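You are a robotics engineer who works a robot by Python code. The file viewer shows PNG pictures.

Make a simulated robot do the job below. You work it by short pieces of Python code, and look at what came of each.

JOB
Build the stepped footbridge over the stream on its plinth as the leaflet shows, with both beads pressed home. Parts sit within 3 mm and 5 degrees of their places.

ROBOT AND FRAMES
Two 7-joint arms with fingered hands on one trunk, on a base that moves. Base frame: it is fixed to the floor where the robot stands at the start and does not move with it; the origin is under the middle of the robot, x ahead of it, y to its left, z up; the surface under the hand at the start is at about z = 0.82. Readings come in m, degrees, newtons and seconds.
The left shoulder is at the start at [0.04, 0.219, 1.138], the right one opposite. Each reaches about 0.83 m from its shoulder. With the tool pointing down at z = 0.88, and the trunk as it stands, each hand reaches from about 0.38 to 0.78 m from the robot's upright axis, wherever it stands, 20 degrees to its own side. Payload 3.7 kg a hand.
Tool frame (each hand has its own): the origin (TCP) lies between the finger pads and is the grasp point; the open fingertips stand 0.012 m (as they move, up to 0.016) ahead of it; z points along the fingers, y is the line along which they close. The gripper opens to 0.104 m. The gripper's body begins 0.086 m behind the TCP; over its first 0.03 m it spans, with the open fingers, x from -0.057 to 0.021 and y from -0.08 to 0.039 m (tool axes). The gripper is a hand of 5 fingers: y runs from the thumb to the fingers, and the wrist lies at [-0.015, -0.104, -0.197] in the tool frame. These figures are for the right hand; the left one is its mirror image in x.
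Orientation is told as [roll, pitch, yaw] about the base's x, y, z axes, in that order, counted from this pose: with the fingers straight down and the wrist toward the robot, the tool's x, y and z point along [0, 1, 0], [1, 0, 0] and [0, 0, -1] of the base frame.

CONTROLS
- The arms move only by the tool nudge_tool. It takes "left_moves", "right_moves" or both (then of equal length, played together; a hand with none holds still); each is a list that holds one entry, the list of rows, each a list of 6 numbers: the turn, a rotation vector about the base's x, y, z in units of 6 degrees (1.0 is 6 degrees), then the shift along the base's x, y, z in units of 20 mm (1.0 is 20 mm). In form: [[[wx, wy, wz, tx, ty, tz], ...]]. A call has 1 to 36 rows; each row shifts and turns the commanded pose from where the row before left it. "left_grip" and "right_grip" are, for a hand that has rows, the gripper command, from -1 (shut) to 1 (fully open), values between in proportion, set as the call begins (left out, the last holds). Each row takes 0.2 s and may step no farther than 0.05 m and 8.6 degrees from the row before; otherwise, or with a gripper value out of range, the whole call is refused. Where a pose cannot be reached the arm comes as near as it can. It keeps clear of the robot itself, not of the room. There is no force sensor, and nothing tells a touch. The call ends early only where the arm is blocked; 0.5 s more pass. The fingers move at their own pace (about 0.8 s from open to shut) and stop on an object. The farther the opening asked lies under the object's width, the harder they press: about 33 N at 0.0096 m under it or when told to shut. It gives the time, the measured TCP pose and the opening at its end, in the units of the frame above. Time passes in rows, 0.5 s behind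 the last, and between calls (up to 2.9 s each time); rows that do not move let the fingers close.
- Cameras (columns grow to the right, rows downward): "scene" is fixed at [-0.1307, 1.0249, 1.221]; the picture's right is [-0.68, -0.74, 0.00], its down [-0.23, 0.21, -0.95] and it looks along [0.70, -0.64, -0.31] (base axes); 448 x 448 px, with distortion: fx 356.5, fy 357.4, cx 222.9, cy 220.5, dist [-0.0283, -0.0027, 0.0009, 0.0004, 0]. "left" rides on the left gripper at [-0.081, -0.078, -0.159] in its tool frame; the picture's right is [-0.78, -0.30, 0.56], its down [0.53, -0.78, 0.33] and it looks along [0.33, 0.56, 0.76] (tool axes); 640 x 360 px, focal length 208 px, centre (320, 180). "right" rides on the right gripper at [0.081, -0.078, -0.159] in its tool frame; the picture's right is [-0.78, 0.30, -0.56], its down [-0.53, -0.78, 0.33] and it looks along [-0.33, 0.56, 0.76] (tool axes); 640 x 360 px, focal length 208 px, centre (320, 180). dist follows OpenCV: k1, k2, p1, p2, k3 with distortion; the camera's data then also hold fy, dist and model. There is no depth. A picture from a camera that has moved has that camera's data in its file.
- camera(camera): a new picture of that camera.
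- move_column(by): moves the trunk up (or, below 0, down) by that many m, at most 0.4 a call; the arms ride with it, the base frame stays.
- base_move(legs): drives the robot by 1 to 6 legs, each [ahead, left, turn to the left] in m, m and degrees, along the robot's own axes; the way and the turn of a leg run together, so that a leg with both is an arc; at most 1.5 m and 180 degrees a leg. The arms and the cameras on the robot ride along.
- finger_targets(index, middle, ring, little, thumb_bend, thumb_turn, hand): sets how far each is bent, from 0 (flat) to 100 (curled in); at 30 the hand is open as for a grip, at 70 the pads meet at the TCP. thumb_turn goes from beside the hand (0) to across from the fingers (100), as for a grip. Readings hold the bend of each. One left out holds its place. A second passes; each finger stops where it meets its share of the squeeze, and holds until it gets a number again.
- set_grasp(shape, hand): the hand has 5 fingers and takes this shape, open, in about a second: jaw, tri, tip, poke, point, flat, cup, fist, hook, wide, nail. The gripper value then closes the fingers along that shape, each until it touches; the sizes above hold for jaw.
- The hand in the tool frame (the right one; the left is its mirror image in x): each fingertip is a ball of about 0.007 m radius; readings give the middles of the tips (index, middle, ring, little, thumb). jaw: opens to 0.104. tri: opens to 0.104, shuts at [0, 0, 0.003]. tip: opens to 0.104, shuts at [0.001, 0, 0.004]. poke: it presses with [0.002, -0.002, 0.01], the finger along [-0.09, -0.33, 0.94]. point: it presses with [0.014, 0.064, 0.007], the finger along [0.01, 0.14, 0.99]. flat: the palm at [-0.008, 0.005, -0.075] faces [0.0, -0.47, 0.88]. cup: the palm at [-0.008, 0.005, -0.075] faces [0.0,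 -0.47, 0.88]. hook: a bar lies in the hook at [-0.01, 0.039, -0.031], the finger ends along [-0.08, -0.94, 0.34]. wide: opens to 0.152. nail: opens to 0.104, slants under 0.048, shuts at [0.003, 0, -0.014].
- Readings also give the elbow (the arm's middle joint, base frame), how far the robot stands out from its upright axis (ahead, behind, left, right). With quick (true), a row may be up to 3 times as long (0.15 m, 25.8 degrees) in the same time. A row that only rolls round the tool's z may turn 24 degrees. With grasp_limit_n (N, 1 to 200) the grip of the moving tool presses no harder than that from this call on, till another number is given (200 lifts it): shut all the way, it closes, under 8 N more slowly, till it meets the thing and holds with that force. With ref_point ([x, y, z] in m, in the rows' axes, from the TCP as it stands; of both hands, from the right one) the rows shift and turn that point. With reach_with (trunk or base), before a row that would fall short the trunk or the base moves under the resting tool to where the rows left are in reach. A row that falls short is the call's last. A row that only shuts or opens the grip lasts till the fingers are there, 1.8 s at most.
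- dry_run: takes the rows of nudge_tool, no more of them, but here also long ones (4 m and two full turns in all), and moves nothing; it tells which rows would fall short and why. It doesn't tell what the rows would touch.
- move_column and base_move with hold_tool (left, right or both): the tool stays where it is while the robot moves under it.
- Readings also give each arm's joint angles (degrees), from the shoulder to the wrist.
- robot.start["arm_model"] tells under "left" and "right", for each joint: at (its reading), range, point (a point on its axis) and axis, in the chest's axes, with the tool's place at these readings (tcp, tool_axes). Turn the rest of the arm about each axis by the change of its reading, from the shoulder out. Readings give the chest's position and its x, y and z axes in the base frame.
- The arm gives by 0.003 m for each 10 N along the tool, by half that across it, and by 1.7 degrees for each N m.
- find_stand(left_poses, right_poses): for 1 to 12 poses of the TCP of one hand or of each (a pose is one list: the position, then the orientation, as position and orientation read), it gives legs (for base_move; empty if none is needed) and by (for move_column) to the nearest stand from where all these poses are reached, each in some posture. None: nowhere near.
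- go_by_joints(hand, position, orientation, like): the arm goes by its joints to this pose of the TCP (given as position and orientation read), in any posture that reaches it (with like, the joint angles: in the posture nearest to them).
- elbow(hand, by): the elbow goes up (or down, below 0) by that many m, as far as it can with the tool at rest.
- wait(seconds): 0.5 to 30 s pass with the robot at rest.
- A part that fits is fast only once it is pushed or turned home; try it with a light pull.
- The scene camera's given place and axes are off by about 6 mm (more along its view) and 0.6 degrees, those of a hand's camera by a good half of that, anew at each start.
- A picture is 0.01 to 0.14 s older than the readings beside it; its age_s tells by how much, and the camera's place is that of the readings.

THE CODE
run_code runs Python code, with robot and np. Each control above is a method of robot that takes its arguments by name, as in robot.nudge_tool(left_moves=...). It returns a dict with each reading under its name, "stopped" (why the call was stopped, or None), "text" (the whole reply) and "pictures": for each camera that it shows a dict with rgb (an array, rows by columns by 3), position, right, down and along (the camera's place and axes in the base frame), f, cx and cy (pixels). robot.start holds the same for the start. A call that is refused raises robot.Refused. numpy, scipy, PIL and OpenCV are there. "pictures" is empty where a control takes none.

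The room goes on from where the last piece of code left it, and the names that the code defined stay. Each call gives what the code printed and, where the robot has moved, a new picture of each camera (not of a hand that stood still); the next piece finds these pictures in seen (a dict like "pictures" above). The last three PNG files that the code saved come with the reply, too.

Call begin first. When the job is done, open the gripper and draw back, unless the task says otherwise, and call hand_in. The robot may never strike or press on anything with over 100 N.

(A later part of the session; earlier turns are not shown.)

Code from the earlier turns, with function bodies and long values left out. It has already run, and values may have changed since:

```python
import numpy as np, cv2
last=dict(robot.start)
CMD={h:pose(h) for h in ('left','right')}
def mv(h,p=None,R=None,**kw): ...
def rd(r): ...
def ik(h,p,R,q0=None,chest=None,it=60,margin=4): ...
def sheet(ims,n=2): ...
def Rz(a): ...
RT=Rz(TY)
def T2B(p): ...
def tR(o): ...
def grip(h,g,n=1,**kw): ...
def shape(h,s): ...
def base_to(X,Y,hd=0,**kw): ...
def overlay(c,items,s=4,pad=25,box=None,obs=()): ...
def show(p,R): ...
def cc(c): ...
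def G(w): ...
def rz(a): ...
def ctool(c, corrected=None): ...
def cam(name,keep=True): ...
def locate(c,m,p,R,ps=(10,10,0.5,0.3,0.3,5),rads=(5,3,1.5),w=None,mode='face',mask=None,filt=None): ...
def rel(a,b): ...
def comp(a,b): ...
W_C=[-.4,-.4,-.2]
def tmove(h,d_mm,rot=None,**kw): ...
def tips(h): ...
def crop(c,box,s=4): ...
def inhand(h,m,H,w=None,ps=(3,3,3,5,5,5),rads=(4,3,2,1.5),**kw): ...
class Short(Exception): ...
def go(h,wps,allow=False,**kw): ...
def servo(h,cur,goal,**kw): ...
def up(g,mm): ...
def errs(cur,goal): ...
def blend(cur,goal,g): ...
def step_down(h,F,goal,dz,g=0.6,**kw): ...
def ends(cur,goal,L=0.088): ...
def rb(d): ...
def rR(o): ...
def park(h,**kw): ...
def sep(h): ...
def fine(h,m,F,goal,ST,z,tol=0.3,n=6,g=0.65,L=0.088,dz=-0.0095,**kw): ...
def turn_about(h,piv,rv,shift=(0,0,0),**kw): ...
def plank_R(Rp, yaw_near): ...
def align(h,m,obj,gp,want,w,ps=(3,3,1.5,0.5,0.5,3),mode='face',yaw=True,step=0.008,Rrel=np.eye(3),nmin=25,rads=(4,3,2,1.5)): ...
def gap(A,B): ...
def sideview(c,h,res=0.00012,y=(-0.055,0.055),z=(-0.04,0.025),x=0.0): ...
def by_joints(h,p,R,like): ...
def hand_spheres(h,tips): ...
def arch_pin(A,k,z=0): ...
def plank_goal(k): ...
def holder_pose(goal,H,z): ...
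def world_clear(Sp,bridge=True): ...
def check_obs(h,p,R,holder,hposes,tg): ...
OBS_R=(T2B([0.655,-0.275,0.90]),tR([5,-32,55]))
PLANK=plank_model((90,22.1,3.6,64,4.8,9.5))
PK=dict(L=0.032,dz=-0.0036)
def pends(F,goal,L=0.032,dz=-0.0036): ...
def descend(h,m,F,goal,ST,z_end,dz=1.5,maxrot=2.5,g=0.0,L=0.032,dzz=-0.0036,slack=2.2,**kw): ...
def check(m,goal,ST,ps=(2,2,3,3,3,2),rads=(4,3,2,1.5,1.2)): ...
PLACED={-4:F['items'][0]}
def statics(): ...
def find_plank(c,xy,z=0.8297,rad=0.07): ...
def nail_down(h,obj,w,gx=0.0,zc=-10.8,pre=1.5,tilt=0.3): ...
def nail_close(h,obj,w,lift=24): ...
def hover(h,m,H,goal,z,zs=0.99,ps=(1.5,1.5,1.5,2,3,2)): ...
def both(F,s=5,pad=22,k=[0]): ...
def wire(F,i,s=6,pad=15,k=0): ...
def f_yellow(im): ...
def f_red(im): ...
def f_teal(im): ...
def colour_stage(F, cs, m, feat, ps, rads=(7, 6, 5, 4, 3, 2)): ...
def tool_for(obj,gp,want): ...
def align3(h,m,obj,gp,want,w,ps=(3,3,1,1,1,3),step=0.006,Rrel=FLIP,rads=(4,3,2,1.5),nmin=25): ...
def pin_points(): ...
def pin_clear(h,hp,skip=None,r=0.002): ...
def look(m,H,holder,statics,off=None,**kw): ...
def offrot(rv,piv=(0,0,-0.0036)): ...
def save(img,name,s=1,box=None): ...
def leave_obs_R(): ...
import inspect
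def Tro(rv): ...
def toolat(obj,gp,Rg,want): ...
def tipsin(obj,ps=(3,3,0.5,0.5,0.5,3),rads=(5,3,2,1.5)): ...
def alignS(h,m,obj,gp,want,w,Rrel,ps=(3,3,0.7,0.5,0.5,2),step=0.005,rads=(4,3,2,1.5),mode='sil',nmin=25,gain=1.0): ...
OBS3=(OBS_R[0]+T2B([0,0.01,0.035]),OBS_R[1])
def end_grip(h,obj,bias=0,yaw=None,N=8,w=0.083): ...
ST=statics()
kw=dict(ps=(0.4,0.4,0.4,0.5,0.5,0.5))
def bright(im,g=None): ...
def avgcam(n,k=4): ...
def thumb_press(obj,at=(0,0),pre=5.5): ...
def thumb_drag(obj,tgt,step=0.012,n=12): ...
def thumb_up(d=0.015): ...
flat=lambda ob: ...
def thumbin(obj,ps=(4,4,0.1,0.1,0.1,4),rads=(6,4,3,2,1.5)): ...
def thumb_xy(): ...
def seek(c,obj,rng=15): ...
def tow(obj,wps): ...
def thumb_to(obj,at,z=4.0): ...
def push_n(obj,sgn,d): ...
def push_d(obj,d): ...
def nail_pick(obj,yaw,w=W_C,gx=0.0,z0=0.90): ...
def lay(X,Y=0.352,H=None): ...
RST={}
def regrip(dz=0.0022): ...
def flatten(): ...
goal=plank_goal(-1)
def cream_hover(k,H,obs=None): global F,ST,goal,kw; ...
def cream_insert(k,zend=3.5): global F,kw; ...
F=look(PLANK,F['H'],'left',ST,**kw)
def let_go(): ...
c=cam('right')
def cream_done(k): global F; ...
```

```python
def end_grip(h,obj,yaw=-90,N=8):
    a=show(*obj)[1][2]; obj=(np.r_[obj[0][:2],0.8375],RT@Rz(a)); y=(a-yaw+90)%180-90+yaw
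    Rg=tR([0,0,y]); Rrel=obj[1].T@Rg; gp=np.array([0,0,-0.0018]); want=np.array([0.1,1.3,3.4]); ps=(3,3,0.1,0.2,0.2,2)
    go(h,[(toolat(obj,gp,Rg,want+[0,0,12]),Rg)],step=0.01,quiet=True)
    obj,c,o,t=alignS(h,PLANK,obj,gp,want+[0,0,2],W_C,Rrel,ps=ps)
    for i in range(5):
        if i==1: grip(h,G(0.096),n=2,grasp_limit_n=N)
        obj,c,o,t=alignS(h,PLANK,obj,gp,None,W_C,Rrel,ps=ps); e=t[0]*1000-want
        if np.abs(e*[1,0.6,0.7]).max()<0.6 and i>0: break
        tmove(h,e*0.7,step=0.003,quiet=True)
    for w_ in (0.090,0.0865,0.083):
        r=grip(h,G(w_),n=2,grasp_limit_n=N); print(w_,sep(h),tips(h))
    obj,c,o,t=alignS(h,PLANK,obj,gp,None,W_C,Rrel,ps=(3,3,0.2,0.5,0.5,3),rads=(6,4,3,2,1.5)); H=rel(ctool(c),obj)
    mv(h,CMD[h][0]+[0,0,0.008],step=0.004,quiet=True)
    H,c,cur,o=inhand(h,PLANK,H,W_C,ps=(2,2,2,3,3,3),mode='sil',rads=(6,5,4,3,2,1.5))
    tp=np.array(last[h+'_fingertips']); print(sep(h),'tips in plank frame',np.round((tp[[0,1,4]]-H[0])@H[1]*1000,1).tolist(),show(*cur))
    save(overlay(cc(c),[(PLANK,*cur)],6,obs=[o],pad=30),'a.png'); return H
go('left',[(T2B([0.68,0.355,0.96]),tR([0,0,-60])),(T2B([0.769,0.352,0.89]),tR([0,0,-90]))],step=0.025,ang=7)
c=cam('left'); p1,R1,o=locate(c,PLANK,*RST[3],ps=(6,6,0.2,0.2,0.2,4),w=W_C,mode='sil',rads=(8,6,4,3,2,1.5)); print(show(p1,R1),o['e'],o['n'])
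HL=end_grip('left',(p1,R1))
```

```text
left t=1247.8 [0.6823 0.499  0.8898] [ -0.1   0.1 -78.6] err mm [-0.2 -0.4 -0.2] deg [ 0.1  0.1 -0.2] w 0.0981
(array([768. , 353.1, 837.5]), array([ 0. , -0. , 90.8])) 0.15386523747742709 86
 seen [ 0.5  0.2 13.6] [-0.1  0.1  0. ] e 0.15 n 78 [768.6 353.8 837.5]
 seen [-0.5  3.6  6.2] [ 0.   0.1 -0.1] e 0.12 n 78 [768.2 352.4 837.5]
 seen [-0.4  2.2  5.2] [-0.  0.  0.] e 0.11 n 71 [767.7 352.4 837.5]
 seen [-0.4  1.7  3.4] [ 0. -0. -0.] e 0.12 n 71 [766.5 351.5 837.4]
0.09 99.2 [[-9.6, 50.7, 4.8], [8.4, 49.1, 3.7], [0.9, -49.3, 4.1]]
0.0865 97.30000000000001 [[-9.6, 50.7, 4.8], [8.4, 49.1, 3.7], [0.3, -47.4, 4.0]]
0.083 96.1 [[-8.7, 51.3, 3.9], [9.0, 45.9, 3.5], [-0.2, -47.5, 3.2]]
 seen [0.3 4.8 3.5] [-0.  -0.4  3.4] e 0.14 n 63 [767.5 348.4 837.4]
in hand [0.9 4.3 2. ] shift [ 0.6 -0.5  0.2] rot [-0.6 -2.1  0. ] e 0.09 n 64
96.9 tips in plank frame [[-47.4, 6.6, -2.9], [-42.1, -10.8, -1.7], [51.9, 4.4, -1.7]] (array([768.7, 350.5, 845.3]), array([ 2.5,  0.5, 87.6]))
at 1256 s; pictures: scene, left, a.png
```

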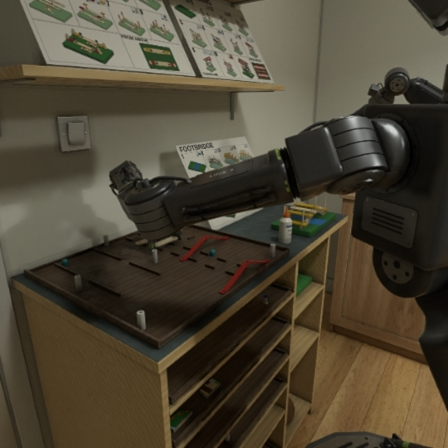

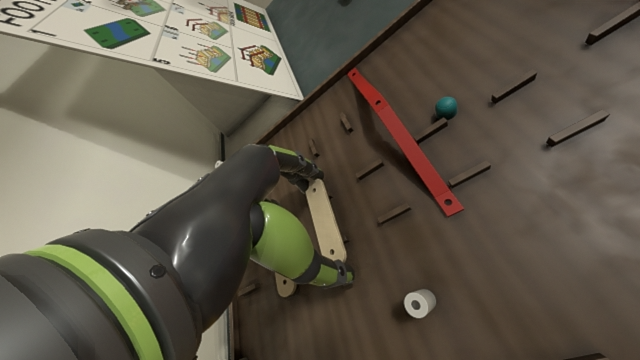

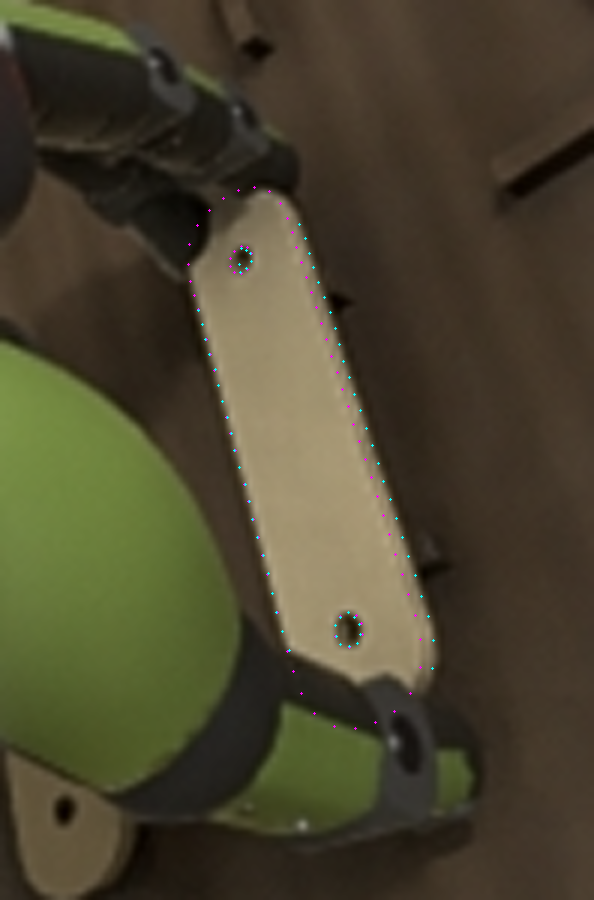

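```python
def put_back():
    mv('left',CMD['left'][0]-[0,0,0.008],step=0.004,quiet=True)
    grip('left',G(0.10),n=3,grasp_limit_n=200); mv('left',CMD['left'][0]+[0,0,0.014],step=0.006,quiet=True)
    c=cam('left'); g=comp(ctool(c),HL); p1,R1,o=locate(c,PLANK,np.r_[g[0][:2],0.8375],flat(g)[1],ps=(6,6,0.1,0.2,0.2,4),w=W_C,mode='sil',rads=(8,6,4,3,2,1.5)); print(show(p1,R1),o['e'],o['n'],tips('left')); return p1,R1
def end_grip(h,obj,yaw=-90,N=8,ws=(0.093,0.0895,0.086),yb=0.5):
    a=show(*obj)[1][2]; obj=(np.r_[obj[0][:2],0.8375],RT@Rz(a)); y=(a-yaw+90)%180-90+yaw
    Rg=tR([0,0,y]); Rrel=obj[1].T@Rg; gp=np.array([0,0,-0.0018]); want=np.array([-0.2,yb,3.2]); ps=(3,3,0.1,0.2,0.2,2)
    go(h,[(toolat(obj,gp,Rg,want+[0,0,12]),Rg)],step=0.01,quiet=True)
    obj,c,o,t=alignS(h,PLANK,obj,gp,want+[0,0,2],W_C,Rrel,ps=ps)
    for i in range(5):
        if i==1: grip(h,G(0.0965),n=2,grasp_limit_n=N)
        obj,c,o,t=alignS(h,PLANK,obj,gp,None,W_C,Rrel,ps=ps); e=t[0]*1000-want
        if np.abs(e*[1,0.6,0.7]).max()<0.6 and i>0: break
        tmove(h,e*0.7,step=0.003,quiet=True)
    for w_ in ws:
        r=grip(h,G(w_),n=2,grasp_limit_n=N); print(w_,sep(h),tips(h))
    obj,c,o,t=alignS(h,PLANK,obj,gp,None,W_C,Rrel,ps=(3,3,0.2,0.5,0.5,3),rads=(6,4,3,2,1.5)); H=rel(ctool(c),obj)
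    mv(h,CMD[h][0]+[0,0,0.008],step=0.004,quiet=True)
    H,c,cur,o=inhand(h,PLANK,H,W_C,ps=(2,2,2,3,3,3),mode='sil',rads=(6,5,4,3,2,1.5))
    tp=np.array(last[h+'_fingertips']); print(sep(h),'tips in plank frame',np.round((tp[[0,1,4]]-H[0])@H[1]*1000,1).tolist(),show(*cur))
    save(overlay(cc(c),[(PLANK,*cur)],6,obs=[o],pad=30),'a.png'); return H
obj=put_back(); HL=end_grip('left',obj,ws=(0.0925,0.0885,0.085))
```

```text
(array([768.1, 350.4, 837.5]), array([ 0. , -0.1, 87.5])) 0.14955659698820759 84 [[-9.5, 57.6, 4.4], [8.7, 57.6, 4.2], [-0.6, -58.2, 2.5]]
 seen [-1.6  0.  15. ] [ 0.1  0.  -0.1] e 0.18 n 85 [766.8 349.9 837.5]
 seen [-0.1  0.8  6.8] [ 0.2  0.  -0.1] e 0.12 n 80 [766.8 350.2 837.5]
 seen [-0.4  0.2  2.4] [ 0.2 -0.  -0. ] e 0.10 n 70 [766.2 351.3 837.4]
0.0925 100.25 [[-8.0, 49.0, 6.2], [9.5, 51.9, 4.1], [-0.5, -49.8, 4.0]]
0.0885 96.75 [[-8.5, 44.8, 6.0], [9.5, 51.9, 4.1], [-0.2, -48.4, 5.2]]
0.085 96.75 [[-8.5, 44.8, 6.0], [9.5, 51.9, 4.1], [-0.2, -48.4, 5.2]]
 seen [3.1 2.7 2.6] [ 0.7 -0.1 -3.2] e 0.11 n 69 [769.5 348.6 837.4]
in hand [3.7 2.9 1.6] shift [0.6 0.1 0.8] rot [ 1.2 -1.4  0.8] e 0.12 n 70
97.3 tips in plank frame [[-42.0, 14.6, -4.3], [-49.6, -3.0, 0.3], [51.3, -0.0, -3.3]] (array([771.1, 347.6, 844.5]), array([ 1.5, -1.8, 89.9]))
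at 1265 s; pictures: scene, left, a.png
```

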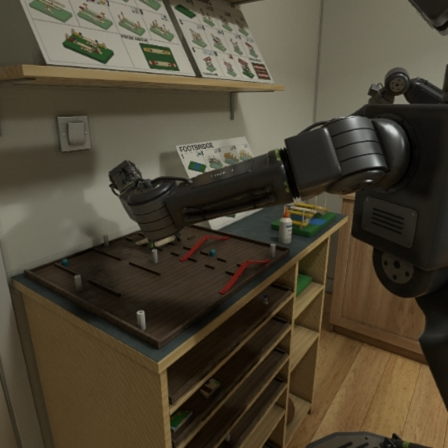

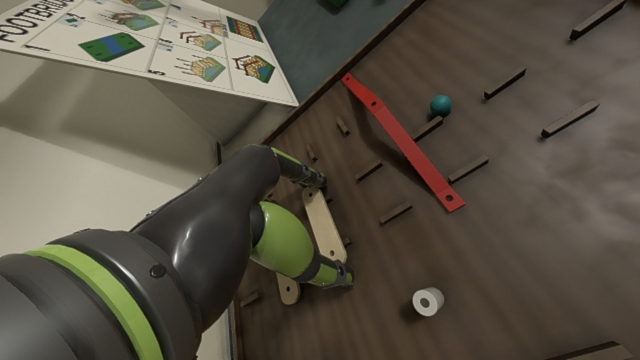

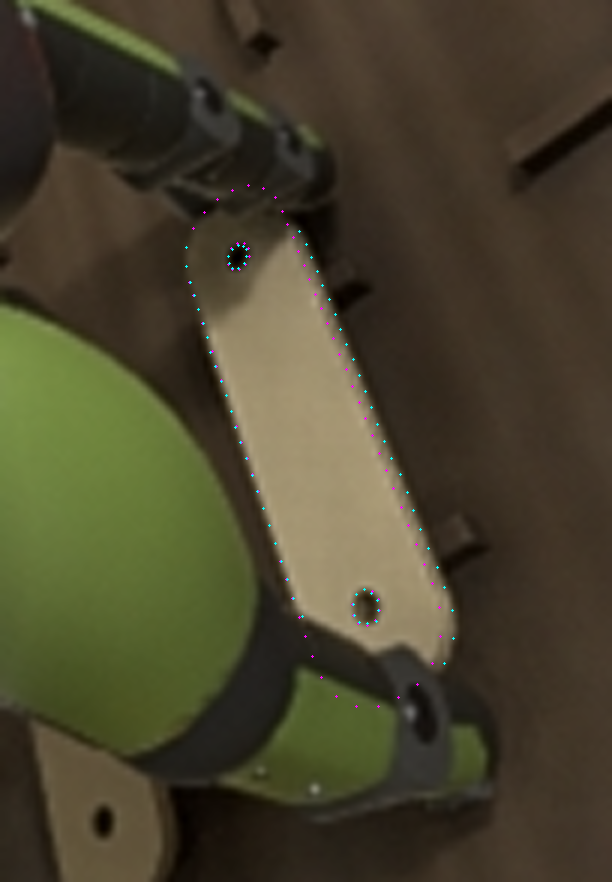

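```python
def end_grip(h,obj,yaw=-90,N=8,ws=(0.090,0.0865,0.083),yb=1.3,zb=3.7):
    a=show(*obj)[1][2]; obj=(np.r_[obj[0][:2],0.8375],RT@Rz(a)); y=(a-yaw+90)%180-90+yaw
    Rg=tR([0,0,y]); Rrel=obj[1].T@Rg; gp=np.array([0,0,-0.0018]); want=np.array([-0.2,yb,zb]); ps=(3,3,0.1,0.2,0.2,2)
    go(h,[(toolat(obj,gp,Rg,want+[0,0,12]),Rg)],step=0.01,quiet=True)
    obj,c,o,t=alignS(h,PLANK,obj,gp,want+[0,0,2],W_C,Rrel,ps=ps)
    for i in range(5):
        obj,c,o,t=alignS(h,PLANK,obj,gp,None,W_C,Rrel,ps=ps); e=t[0]*1000-want
        if np.abs(e*[1,0.7,0.8]).max()<0.55: break
        tmove(h,e*0.7,step=0.003,quiet=True)
    for w_ in ws:
        r=grip(h,G(w_),n=2,grasp_limit_n=N); print(w_,sep(h),tips(h))
        if sep(h)<98.5: break
    obj,c,o,t=alignS(h,PLANK,obj,gp,None,W_C,Rrel,ps=(3,3,0.2,0.5,0.5,3),rads=(6,4,3,2,1.5)); H=rel(ctool(c),obj)
    mv(h,CMD[h][0]+[0,0,0.008],step=0.004,quiet=True)
    H,c,cur,o=inhand(h,PLANK,H,W_C,ps=(2,2,2,3,3,3),mode='sil',rads=(6,5,4,3,2,1.5))
    tp=np.array(last[h+'_fingertips']); T_=(tp[[0,1,4]]-H[0])@H[1]*1000; print(sep(h),'tips in plank frame',np.round(T_,1).tolist(),show(*cur))
    good=np.abs(T_[:2,1]).max()<10.8 and np.abs(T_[:2,0]).min()>45 and abs(T_[2,1])<3 and T_[:,2].max()<0 and cur[0][2]>0.842
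    save(overlay(cc(c),[(PLANK,*cur)],6,obs=[o],pad=30),'a.png'); return H,good
for tr in range(3):
    obj=put_back(); HL,good=end_grip('left',obj); print('good',good)
    if good: break
```

```text
(array([771.9, 347.7, 837.5]), array([ 0. , -0.1, 91.7])) 0.13037731416969184 82 [[-9.2, 56.1, 4.1], [8.4, 57.2, 3.9], [-0.4, -57.1, 2.5]]
 seen [-0.3  1.4 17. ] [ 0.1  0.1 -0.1] e 0.11 n 85 [772.  346.4 837.5]
 seen [-0.6  0.7  4.2] [0.1 0.  0.3] e 0.11 n 78 [772.2 347.3 837.5]
0.09 97.6 [[-7.1, 48.6, 5.3], [8.5, 53.4, 4.6], [-0.3, -46.6, 4.3]]
 seen [2.8 4.1 4.8] [ 0.4 -0.1 -2.4] e 0.13 n 70 [775.8 344.2 837.4]
in hand [3.2 2.9 2.9] shift [ 0.4 -1.3 -0.1] rot [0.5 0.4 0.3] e 0.08 n 73
102.94999999999999 tips in plank frame [[-48.5, 14.5, -1.2], [-50.7, -3.4, -0.9], [53.2, 1.4, -1.2]] (array([775.9, 344.8, 845.2]), array([-0.2, -0.9, 94. ]))
good False
(array([777.3, 346.5, 837.5]), array([ 0. ,  0. , 93.7])) 0.12002949211831984 85 [[-8.0, 55.1, 3.4], [7.5, 58.1, 3.8], [0.1, -57.3, 1.9]]
 seen [-2.1  1.4 16.6] [ 0.   0.2 -0.3] e 0.12 n 84 [776.9 346.  837.5]
 seen [0.2 0.4 5.1] [-0.   0.2  0.1] e 0.11 n 79 [776.8 348.2 837.5]
 seen [0.4 0.5 4.6] [ 0.1  0.2 -0.1] e 0.16 n 76 [776.9 347.4 837.5]
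 seen [0.4 1.2 3.9] [ 0.2  0.1 -0.1] e 0.10 n 77 [776.1 348.  837.4]
 seen [-0.1  1.9  3.1] [ 0.2  0.1 -0.1] e 0.14 n 69 [777.  347.7 837.4]
0.09 99.25 [[-8.4, 49.1, 5.1], [9.2, 51.6, 3.9], [-0.4, -48.9, 3.8]]
0.0865 99.15 [[-9.3, 48.7, 5.2], [9.2, 51.6, 3.9], [0.8, -49.0, 2.7]]
0.083 96.55 [[-8.0, 46.5, 5.1], [9.2, 51.6, 3.9], [0.3, -47.5, 4.7]]
 seen [1.5 3.3 3.2] [ 0.3  0.1 -4.8] e 0.10 n 69 [778.7 346.3 837.4]
in hand [1.7 3.3 1.5] shift [ 0.2 -0.   0.1] rot [-0.1 -0.1 -0.1] e 0.09 n 71
96.65 tips in plank frame [[-42.3, 15.0, -3.0], [-48.9, -4.0, -1.4], [50.7, -3.0, -3.4]] (array([778.5, 346.1, 844.8]), array([ 0.3, -0.2, 98.6]))
good False
(array([779.3, 346.6, 837.5]), array([ 0. , -0.1, 97.9])) 0.14130945936878778 83 [[-8.7, 56.6, 4.4], [9.6, 57.4, 4.4], [0.6, -57.3, 2.2]]
 seen [ 1.   2.2 17.2] [ 0.1  0.4 -1.4] e 0.14 n 83 [782.1 347.  837.5]
 seen [-2.3  0.3  4.9] [ 0.1  0.3 -0.1] e 0.12 n 78 [779.6 347.5 837.5]
 seen [-0.4  0.5  3.4] [ 0.2  0.2 -0.3] e 0.17 n 76 [778.5 347.1 837.4]
 seen [0.2 1.7 5.1] [ 0.2  0.2 -0.4] e 0.13 n 78 [780.5 345.3 837.4]
 seen [-1.   1.1  3.2] [ 0.2  0.3 -0.3] e 0.15 n 74 [778.9 346.4 837.4]
 seen [-1.   0.6  2.9] [ 0.3  0.1 -0.3] e 0.12 n 73 [778.9 346.8 837.4]
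0.09 99.45 [[-7.9, 49.0, 6.4], [7.6, 50.9, 4.4], [-0.1, -49.5, 4.2]]
0.0865 98.65 [[-7.8, 50.0, 6.0], [8.6, 51.5, 3.6], [0.5, -47.9, 4.2]]
0.083 98.65 [[-7.8, 50.0, 6.0], [8.6, 51.5, 3.6], [0.5, -47.9, 4.2]]
 seen [1.9 3.1 4.1] [ 0.3  0.  -4. ] e 0.09 n 69 [782.5 346.3 837.4]
in hand [2.  3.3 2.7] shift [0.1 0.2 0.4] rot [0.1 0.6 0.1] e 0.09 n 71
98.65 tips in plank frame [[-45.9, 13.0, -2.9], [-48.5, -3.2, -0.7], [51.2, -1.9, -1.8]] (array([781.5, 345.5, 845.3]), array([ -0.4,  -0.4, 101.6]))
good False
at 1294 s; pictures: scene, left, a.png
```

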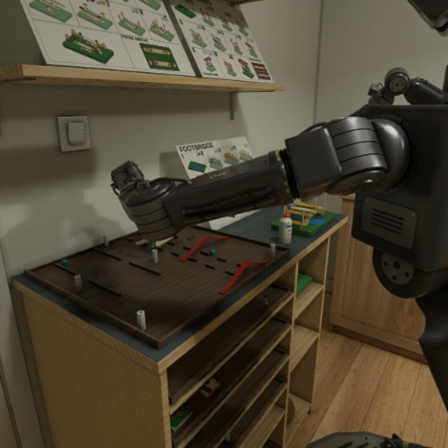

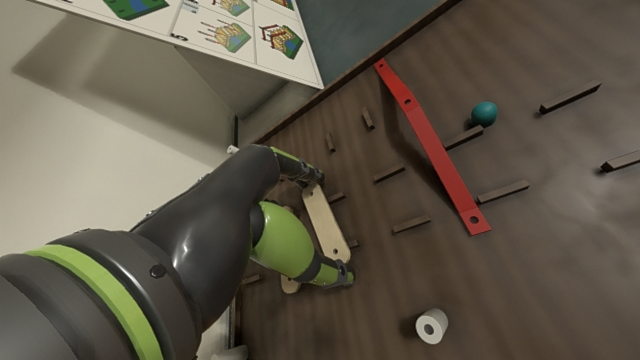

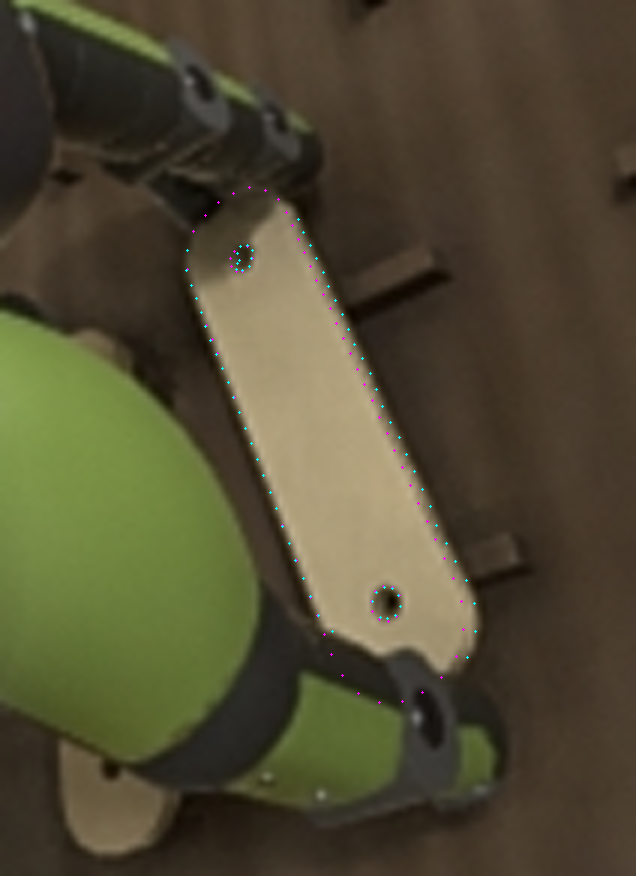

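```python
HL=(HL[0],HL[1]@Rz(180))
go('left',[(T2B([0.775,0.35,0.875]),CMD['left'][1]),(T2B([0.78,0.36,0.885]),tR([0,0,-15]))],step=0.012,ang=5)
H2,c,cur,o=inhand('left',PLANK,HL,W_C,ps=(2,2,1,2,2,3),mode='sil',rads=(5,4,3,2,1.5)); print(sep('left'),tips('left'))
if np.linalg.norm(H2[0]-HL[0])>0.0015 or sep('left')<95: raise Short('creep')
go('left',[(T2B([0.66,0.38,0.95]),tR([0,0,-20]))],step=0.02,ang=5); park('left',step=0.02,ang=5)
H2,c,cur,o=inhand('left',PLANK,HL,W_C,ps=(2,2,1,2,2,3),mode='sil',rads=(4,3,2,1.5)); print(sep('left'),tips('left'))
if np.linalg.norm(H2[0]-HL[0])>0.0015 or sep('left')<95: raise Short('creep')
base_to(0.02,0.12,-30.7); base_to(0.0,-0.19,0)
goal=plank_goal(-3); hp=holder_pose(goal,H2,3); print(show(*hp),np.round(ik('left',*hp)[0]),[pin_clear('left',holder_pose(goal,H2,z)) for z in (0,3,6,20,40)])
tg=[comp(up(goal,10),(np.array([s*0.032,0,0]),np.eye(3)))[0] for s in (1,-1)]
for ob in (OBS_R,OBS3): check_obs('right',*ob,'left',[hp],tg)
```

```text
left t=1297.5 [0.6914 0.5099 0.8853] [-0.2 -0.1 -3.5] err mm [-0.3  0.4  0.3] deg [-0.2 -0.1 -0.1] w 0.0904
in hand [2.1 2.4 2.9] shift [ 0.  -0.9  0.2] rot [ 0.6 -0.3 -0.5] e 0.11 n 54
99.05 [[-8.3, 49.5, 6.7], [10.2, 50.6, 4.7], [0.2, -49.0, 4.2]]
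left t=1299.4 [0.5673 0.5065 0.9514] [ 0.2  0.1 -8.5] err mm [-2.8  1.5  1.4] deg [ 0.2  0.1 -0.1] w 0.0904
left t=1302.6 [0.5994 0.3355 1.0616] [ -0.   -0.2 -19.1] err mm [-1.7 -0.   1.6] deg [-0.1 -0.2  0. ] w 0.0904
in hand [1.9 2.4 2.9] shift [-0.1 -0.9  0.3] rot [ 0.2 -0.7 -0.3] e 0.09 n 70
99.05 [[-8.3, 49.5, 6.7], [10.2, 50.6, 4.7], [0.2, -49.0, 4.2]]
base (array([0.0178, 0.1227]), -30.1) t 1304.7 [0.595, 0.36, 0.503, 0.547]
base (array([ 0.0015, -0.1957]), -1.0) t 1309.0 [0.594, 0.36, 0.504, 0.546]
(array([ 535.7, -161.8,  871.3]), array([179.4,  -0.1,  85.5])) [ 65.  23. -71.  99.  34. -85.  64.] [(np.float64(9.2), array([-20.,  36.,   7.])), (np.float64(9.2), array([-20.,  36.,   6.])), (np.float64(9.2), array([-20.,  36.,   5.])), (np.float64(9.1), array([-20.,  36.,   7.])), (np.float64(9.1), array([-20.,  36.,   7.]))]
[ 60.  25. -51.  58. 108. -46. -55.] 0.0 cam [ 0.512 -0.363  0.999] bridge 0.06 gap 0.091 uv [[190.0, 144.0], [96.0, 121.0]] hid [False False]
[ 63.  26. -51.  62. 105. -46. -49.] 0.0 cam [ 0.512 -0.353  1.034] bridge 0.053 gap 0.089 uv [[180.0, 177.0], [87.0, 164.0]] hid [False False]
at 1309 s; pictures: scene, right, left
```

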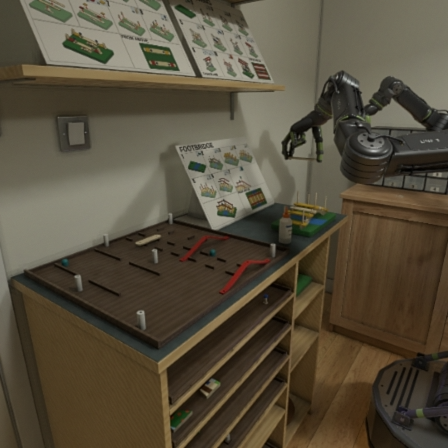

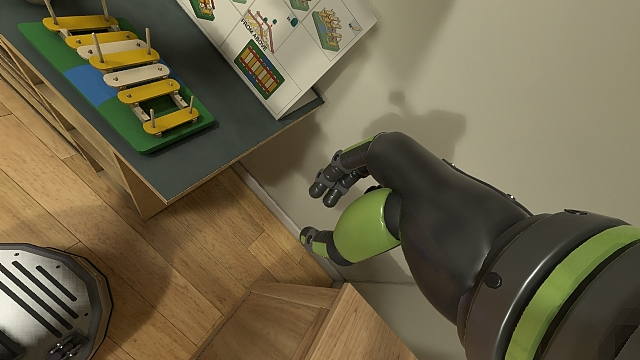

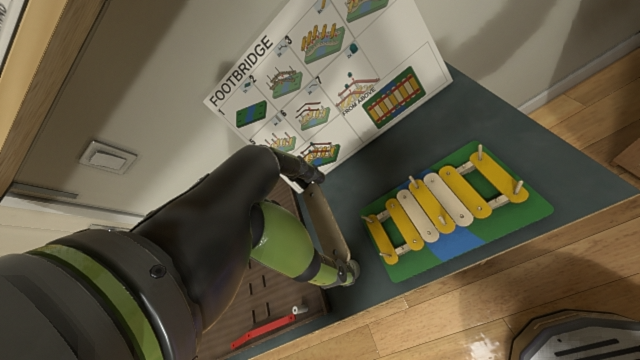

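```python
cream_hover(-3,H2,OBS_R)
```

```text
right t=1312.7 [ 0.6977 -0.1381  0.8994] [  5.2 -31.9  66.3] err mm [ 0.8 -0.4 -0.6] deg [-0.   0.2 -0.2] w 0.026
left t=1315.5 [ 0.5584 -0.0529  0.9515] [-0.3 -0.7  7.2] err mm [ 1.1 -2.1 -0.8] deg [-0.4 -0.2  0.1] w 0.0903
 hand shift [-0.3  0.6  0.2] [-0.2  0.1  0.2] e 0.19 [72, 78]
(array([ 2.82, -1.93, 84.6 ]), array([-0.18, -0.27, -0.06]))
left t=1316.8 [ 0.5529 -0.0489  0.9202] [ 0.2 -0.4  7.3] err mm [-1.3  0.5  0.5] deg [-0.  -0.1  0.2] w 0.0904
 hand shift [ 0.1  0.2 -0.4] [ 0.  -0.3  0. ] e 0.18 [71, 98]
(array([-1.21,  0.6 , 51.04]), array([-0.01,  0.16, -0.07]))
left t=1317.9 [ 0.5544 -0.0516  0.8896] [ 0.2 -0.4  7.3] err mm [-1.3 -0.8 -1. ] deg [-0.1  0.   0.1] w 0.0904
 hand shift [0.1 0.2 0.4] [0.  0.2 0.1] e 0.18 [71, 79]
(array([-0.17, -0.94, 21.92]), array([ 0.15,  0.1 , -0.18])) 98.9
at 1318 s; pictures: scene, right, left, a.png
```

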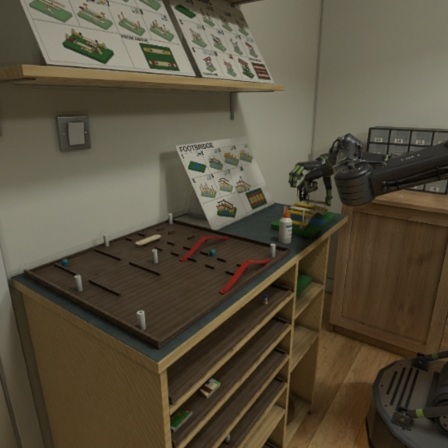

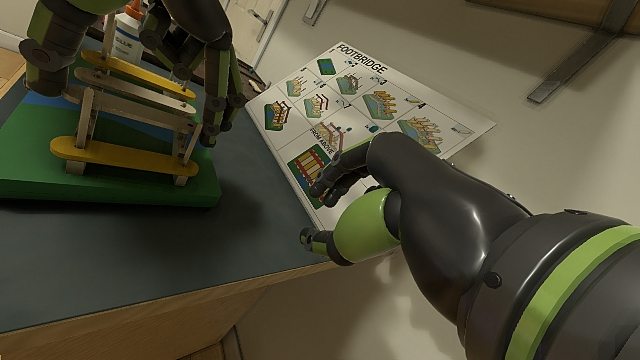

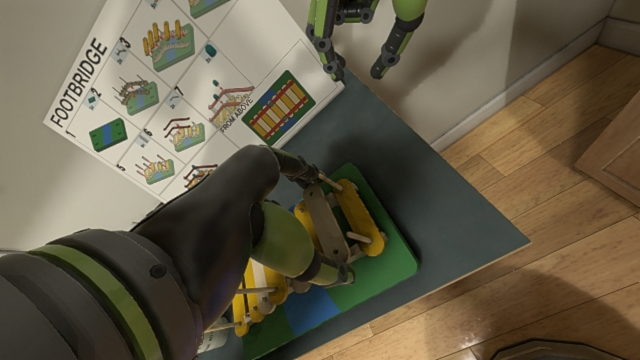

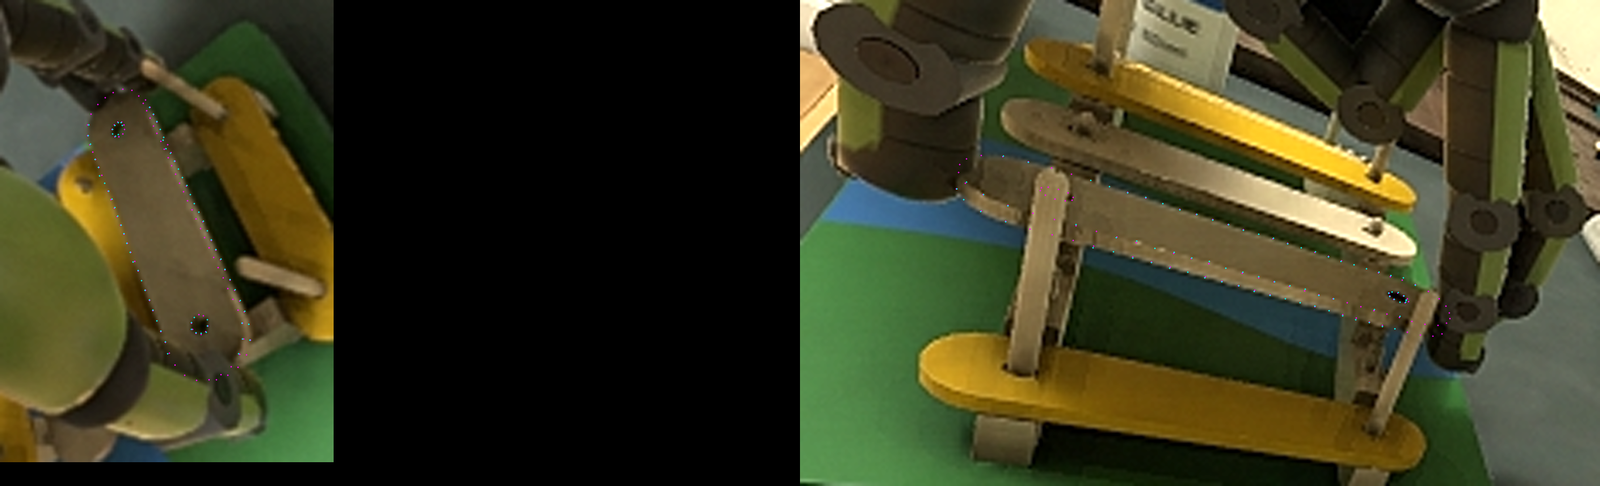

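```python
ok=cream_insert(-3,zend=4)
```

```text
hand shift [0.2 0.2 0.4] [ 0.2 -0.  -0.2] e 0.19 [72, 78]
  ends [[0.6, -0.34, 14.91], [0.6, -0.32, 15.18]] rot [ 0.1   0.25 -0.02]
 hand shift [-0.2 -0.2 -0.2] [ 0.3 -0.  -0.1] e 0.20 [73, 81]
  ends [[-0.36, -0.96, 13.15], [-0.36, -1.08, 13.11]] rot [ 0.13 -0.03  0.11]
 hand shift [ 0. -0.  0.] [-0.1 -0.   0. ] e 0.19 [73, 75]
  ends [[0.21, -0.2, 12.45], [0.21, -0.27, 12.12]] rot [-0.01 -0.3   0.06]
True
  ends [[0.4, 0.0, 12.2], [0.4, 0.0, 11.6]] rot [-0.03 -0.48 -0.01] slip [-0.  0.  0.] [-0.2  0.   0.1] lag 1.1
  ends [[0.6, 0.5, 10.0], [0.6, 0.6, 9.4]] rot [-0.14 -0.56 -0.1 ] slip [0.1 0.1 0.3] [-0.4  0.   0.1] lag 0.4
  ends [[-0.1, 0.5, 9.3], [-0.1, 0.5, 8.6]] rot [-0.1  -0.65  0.02] slip [ 0.1 -0.2  0.3] [-0.4  0.   0.1] lag 1.2
  ends [[0.2, -0.2, 7.5], [0.2, -0.3, 6.8]] rot [ 0.5  -0.62  0.03] slip [ 0.1 -0.3  0.1] [-0.4  0.6 -0. ] lag 0.8
  ends [[0.1, 0.3, 5.8], [0.1, 0.1, 5.2]] rot [ 0.34 -0.5   0.18] slip [-0.  -0.3 -0. ] [-0.1  0.4 -0.1] lag 0.7
  ends [[0.3, 0.5, 4.0], [0.3, 0.2, 3.6]] rot [ 0.38 -0.35  0.21] slip [ 0.  -0.1  0. ] [-0.   0.4 -0.2] lag 0.5
True
98.15 [[-8.3, 49.5, 6.7], [9.0, 51.0, 4.0], [-1.0, -47.9, 4.1]]
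at 1323 s; pictures: scene, left, a.png
```

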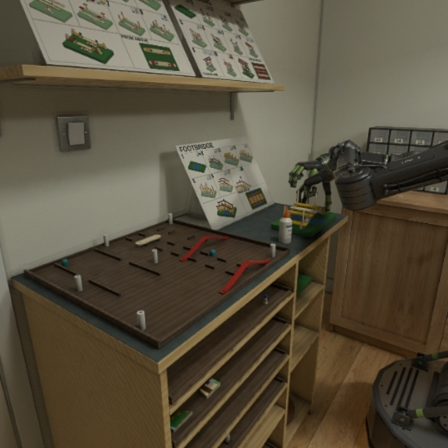

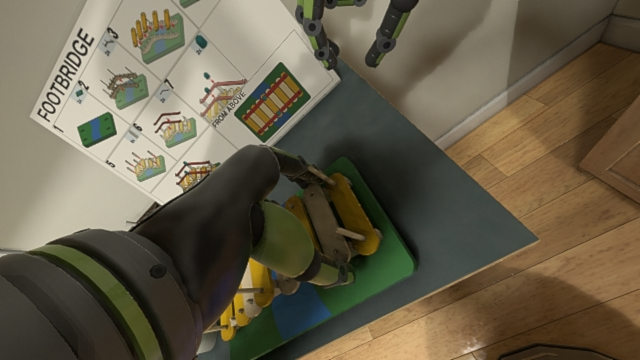

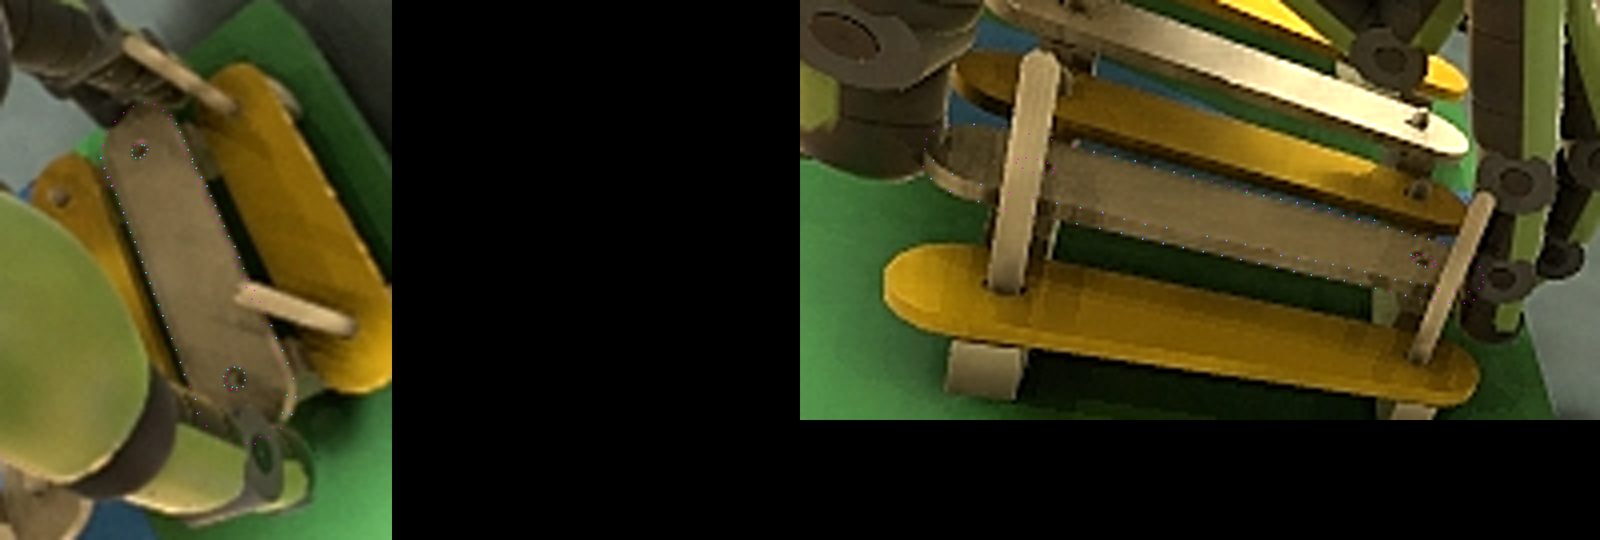

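```python
grip('left',G(0.099),n=3); print(sep('left'))
cream_done(-3)
leave_obs_R(); park('left')
grip('left',1.0,n=1,grasp_limit_n=200); shape('left','jaw'); shape('left','tri'); grip('left',G(0.04),n=3); grip('left',G(0.10),n=3); print(np.round(np.array(last['left_fingertips'])*1000,1).tolist())
base_to(0.02,0.28,0); base_to(0.11,0.30,-38)
q,e=ik('left',T2B([0.836,0.352,0.839]),tR([0,0,-91])); print(np.round(q),e)
```

```text
112.9
left t=1327.6 [ 0.5555 -0.0512  0.9543] [ 0.2 -1.1  7.3] err mm [ 0.  -1.6 -2. ] deg [ 0.2 -0.4 -0. ] w 0.0964
check (array([-0.12, -0.26,  0.18]), array([ 0.15,  0.01, -0.35])) e 0.19 [111, 87]
right t=1332.0 [ 0.5737 -0.3179  1.0803] [ 0.2  0.  30.5] err mm [ 1.  -2.2  0.3] deg [ 0.2  0.1 -0.1] w 0.026
left t=1333.7 [0.513  0.0996 1.0604] [-0.1 -0.4 10.6] err mm [-2.1 -1.2  0.4] deg [-0.  -0.4 -0. ] w 0.0964
[[-8.9, 57.1, 4.6], [8.3, 56.8, 4.4], [25.4, -6.9, -56.0], [37.4, -8.5, -62.1], [0.1, -57.3, 2.0]]
base (array([0.0165, 0.288 ]), 0.0) t 1348.1 [0.599, 0.358, 0.501, 0.546]
base (array([0.1096, 0.2975]), -37.9) t 1351.6 [0.6, 0.358, 0.504, 0.544]
[ 62.  54. -50.  39. 104. -78. -78.] 0.00025187754123074855
at 1352 s; pictures: scene, right, left, b.png
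```

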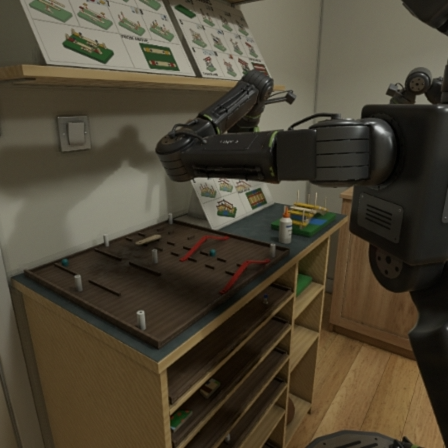

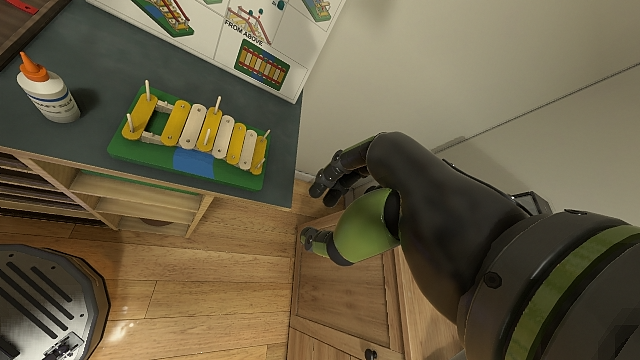

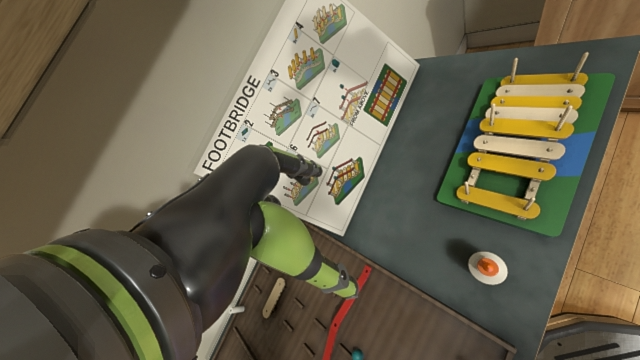

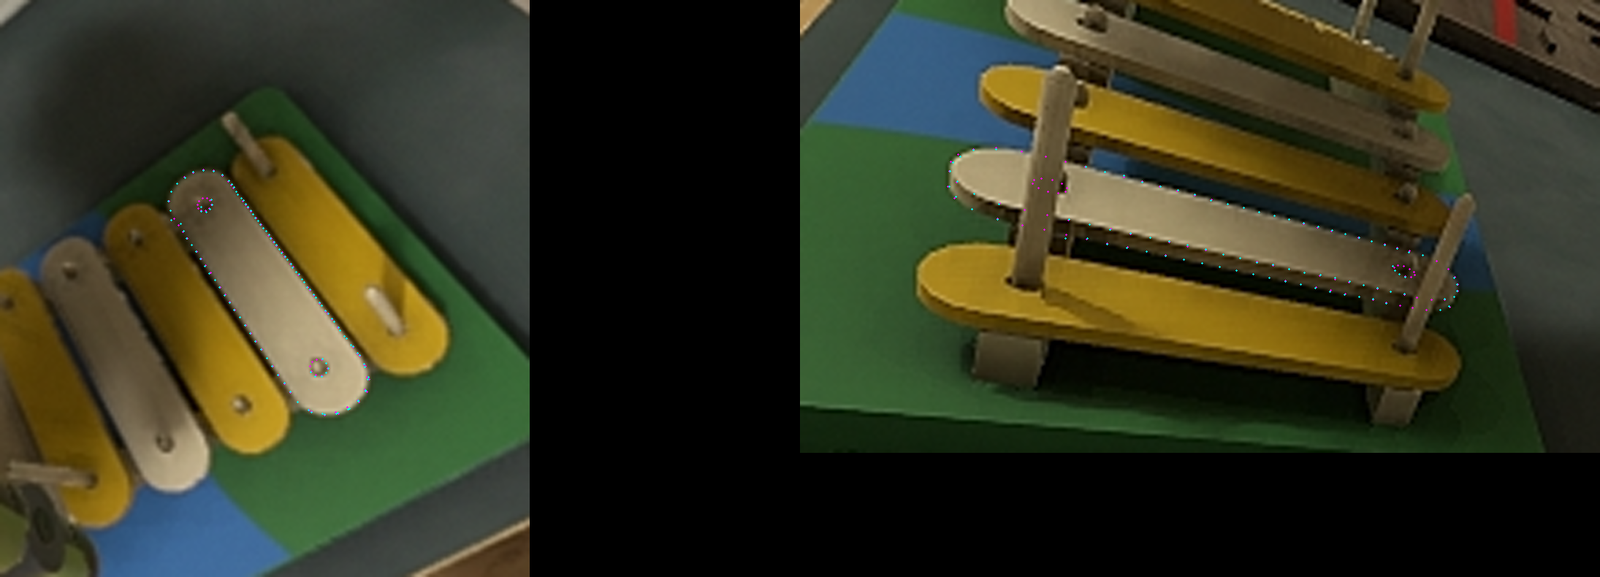

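```python
src=inspect.getsource(end_grip).replace("zb=3.7):","zb=3.7,xb=-0.2):").replace("np.array([-0.2,yb,zb])","np.array([xb,yb,zb])"); exec(src)
go('left',[(T2B([0.68,0.355,0.96]),tR([0,0,-60])),(T2B([0.80,0.352,0.91]),tR([0,0,-90])),(T2B([0.836,0.352,0.885]),tR([0,0,-90]))],step=0.025,ang=7)
c=cam('left'); p1,R1,o=locate(c,PLANK,*RST[4],ps=(6,6,0.2,0.2,0.2,4),w=W_C,mode='sil',rads=(8,6,4,3,2,1.5)); print(show(p1,R1),o['e'],o['n'])
HL,good=end_grip('left',(p1,R1),xb=0.3,zb=3.9); print(good)
```

```text
left t=1355.9 [0.7476 0.5134 0.8864] [ -0.1  -0.1 -78.3] err mm [-0.5  0.5  1.4] deg [-0.1  0.1  0.1] w 0.1
(array([833.5, 353.7, 837.5]), array([ 0., -0., 89.])) 0.1364715627931481 86
 seen [ 0.2  3.9 17. ] [-0.2 -0.1  0.1] e 0.13 n 84 [834.2 351.4 837.5]
 seen [0.8 0.3 4.9] [-0.1  0.  -0.1] e 0.12 n 75 [833.3 353.  837.5]
 seen [0.6 0.2 4.8] [-0.2 -0.1 -0. ] e 0.13 n 75 [835.  353.6 837.5]
 seen [0.1 0.6 4.4] [-0.1 -0.1 -0. ] e 0.12 n 75 [834.5 353.4 837.5]
0.09 106.05000000000001 [[-9.5, 53.9, 3.8], [8.6, 52.0, 4.3], [-0.3, -53.1, 4.1]]
0.0865 98.44999999999999 [[-8.7, 50.3, 3.8], [8.3, 49.8, 4.5], [0.1, -48.4, 4.2]]
 seen [-0.5  2.2  3.4] [ 0.  -0.2  2. ] e 0.11 n 69 [834.5 351.9 837.4]
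in hand [0.3 2.2 2.6] shift [ 0.8 -0.1  0.9] rot [-0.1 -3.5 -0.1] e 0.08 n 71
101.1 tips in plank frame [[-49.5, 6.6, -1.7], [-47.3, -9.7, -1.5], [52.6, 2.5, -0.4]] (array([835.2, 351.8, 844.1]), array([ 3.7, -0.1, 87.3]))
True
at 1363 s; pictures: scene, left, a.png
```

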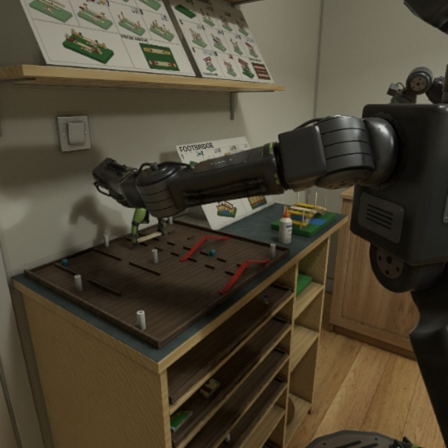

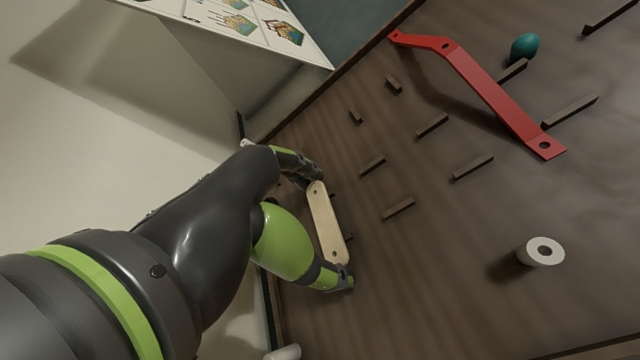

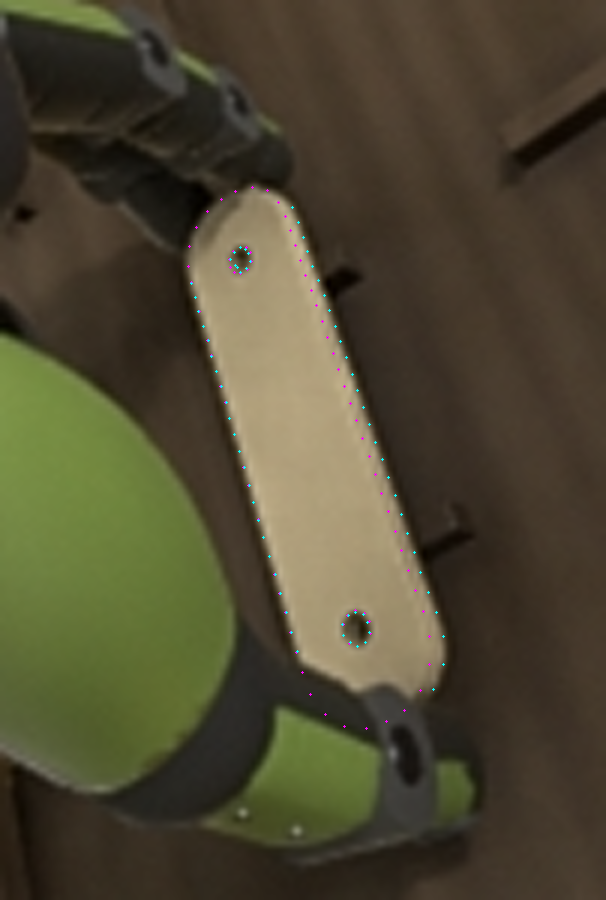

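```python
grip('left',G(0.083),n=2,grasp_limit_n=8); print(sep('left'),tips('left'))
H2,c,cur,o=inhand('left',PLANK,HL,W_C,ps=(2,2,2,3,3,3),mode='sil',rads=(6,5,4,3,2,1.5))
tp=np.array(last['left_fingertips']); print(np.round((tp[[0,1,4]]-H2[0])@H2[1]*1000,1).tolist(),show(*cur))
if cur[0][2]<0.842: raise Short('dropped')
go('left',[(CMD['left'][0]+[0,0,0.012],CMD['left'][1]),(T2B([0.775,0.352,0.862]),CMD['left'][1])],step=0.01)
flatten()
HL,c,cur,o=inhand('left',PLANK,H2,W_C,ps=(2,2,2,3,3,3),mode='sil',rads=(6,5,4,3,2,1.5))
tp=np.array(last['left_fingertips']); print(np.round((tp[[0,1,4]]-HL[0])@HL[1]*1000,1).tolist(),show(*cur)); save(overlay(cc(c),[(PLANK,*cur)],6,obs=[o],pad=30),'a.png')
```

```text
98.44999999999999 [[-9.1, 49.3, 4.0], [8.6, 49.4, 4.4], [0.6, -49.1, 3.5]]
in hand [-0.1  1.7  1.6] shift [-0.5 -0.5 -1. ] rot [ 0.4  2.7 -0.1] e 0.09 n 67
[[-47.9, 7.3, -2.3], [-47.4, -10.4, -2.4], [50.7, 0.9, -2.2]] (array([834.9, 351.8, 845.2]), array([ 1.1, -0.6, 87.3]))
left t=1365.7 [0.6877 0.4989 0.8626] [ -0.1  -0.4 -79.2] err mm [-0.7 -1.7  0.6] deg [-0.4  0.   0.2] w 0.0856
29 1396.9 [38.0, 38.0, 0.0, 11.0, 33.0, 98.0] 96.6
[[-8.8, 48.2, 4.0], [8.8, 47.9, 4.5], [32.0, 97.1, -24.6], [51.5, 70.3, -32.0], [0.1, -48.4, 1.9]]
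in hand [0.  1.2 1.3] shift [ 0.2 -0.5 -0.2] rot [ 0.3  0.5 -0.1] e 0.09 n 66
[[-47.3, 7.4, -2.2], [-46.5, -10.2, -2.6], [49.6, 1.4, -1.1]] (array([775.3, 349.7, 861.9]), array([ 0.7, -0.2, 87.2]))
at 1397 s; pictures: scene, left, a.png
```

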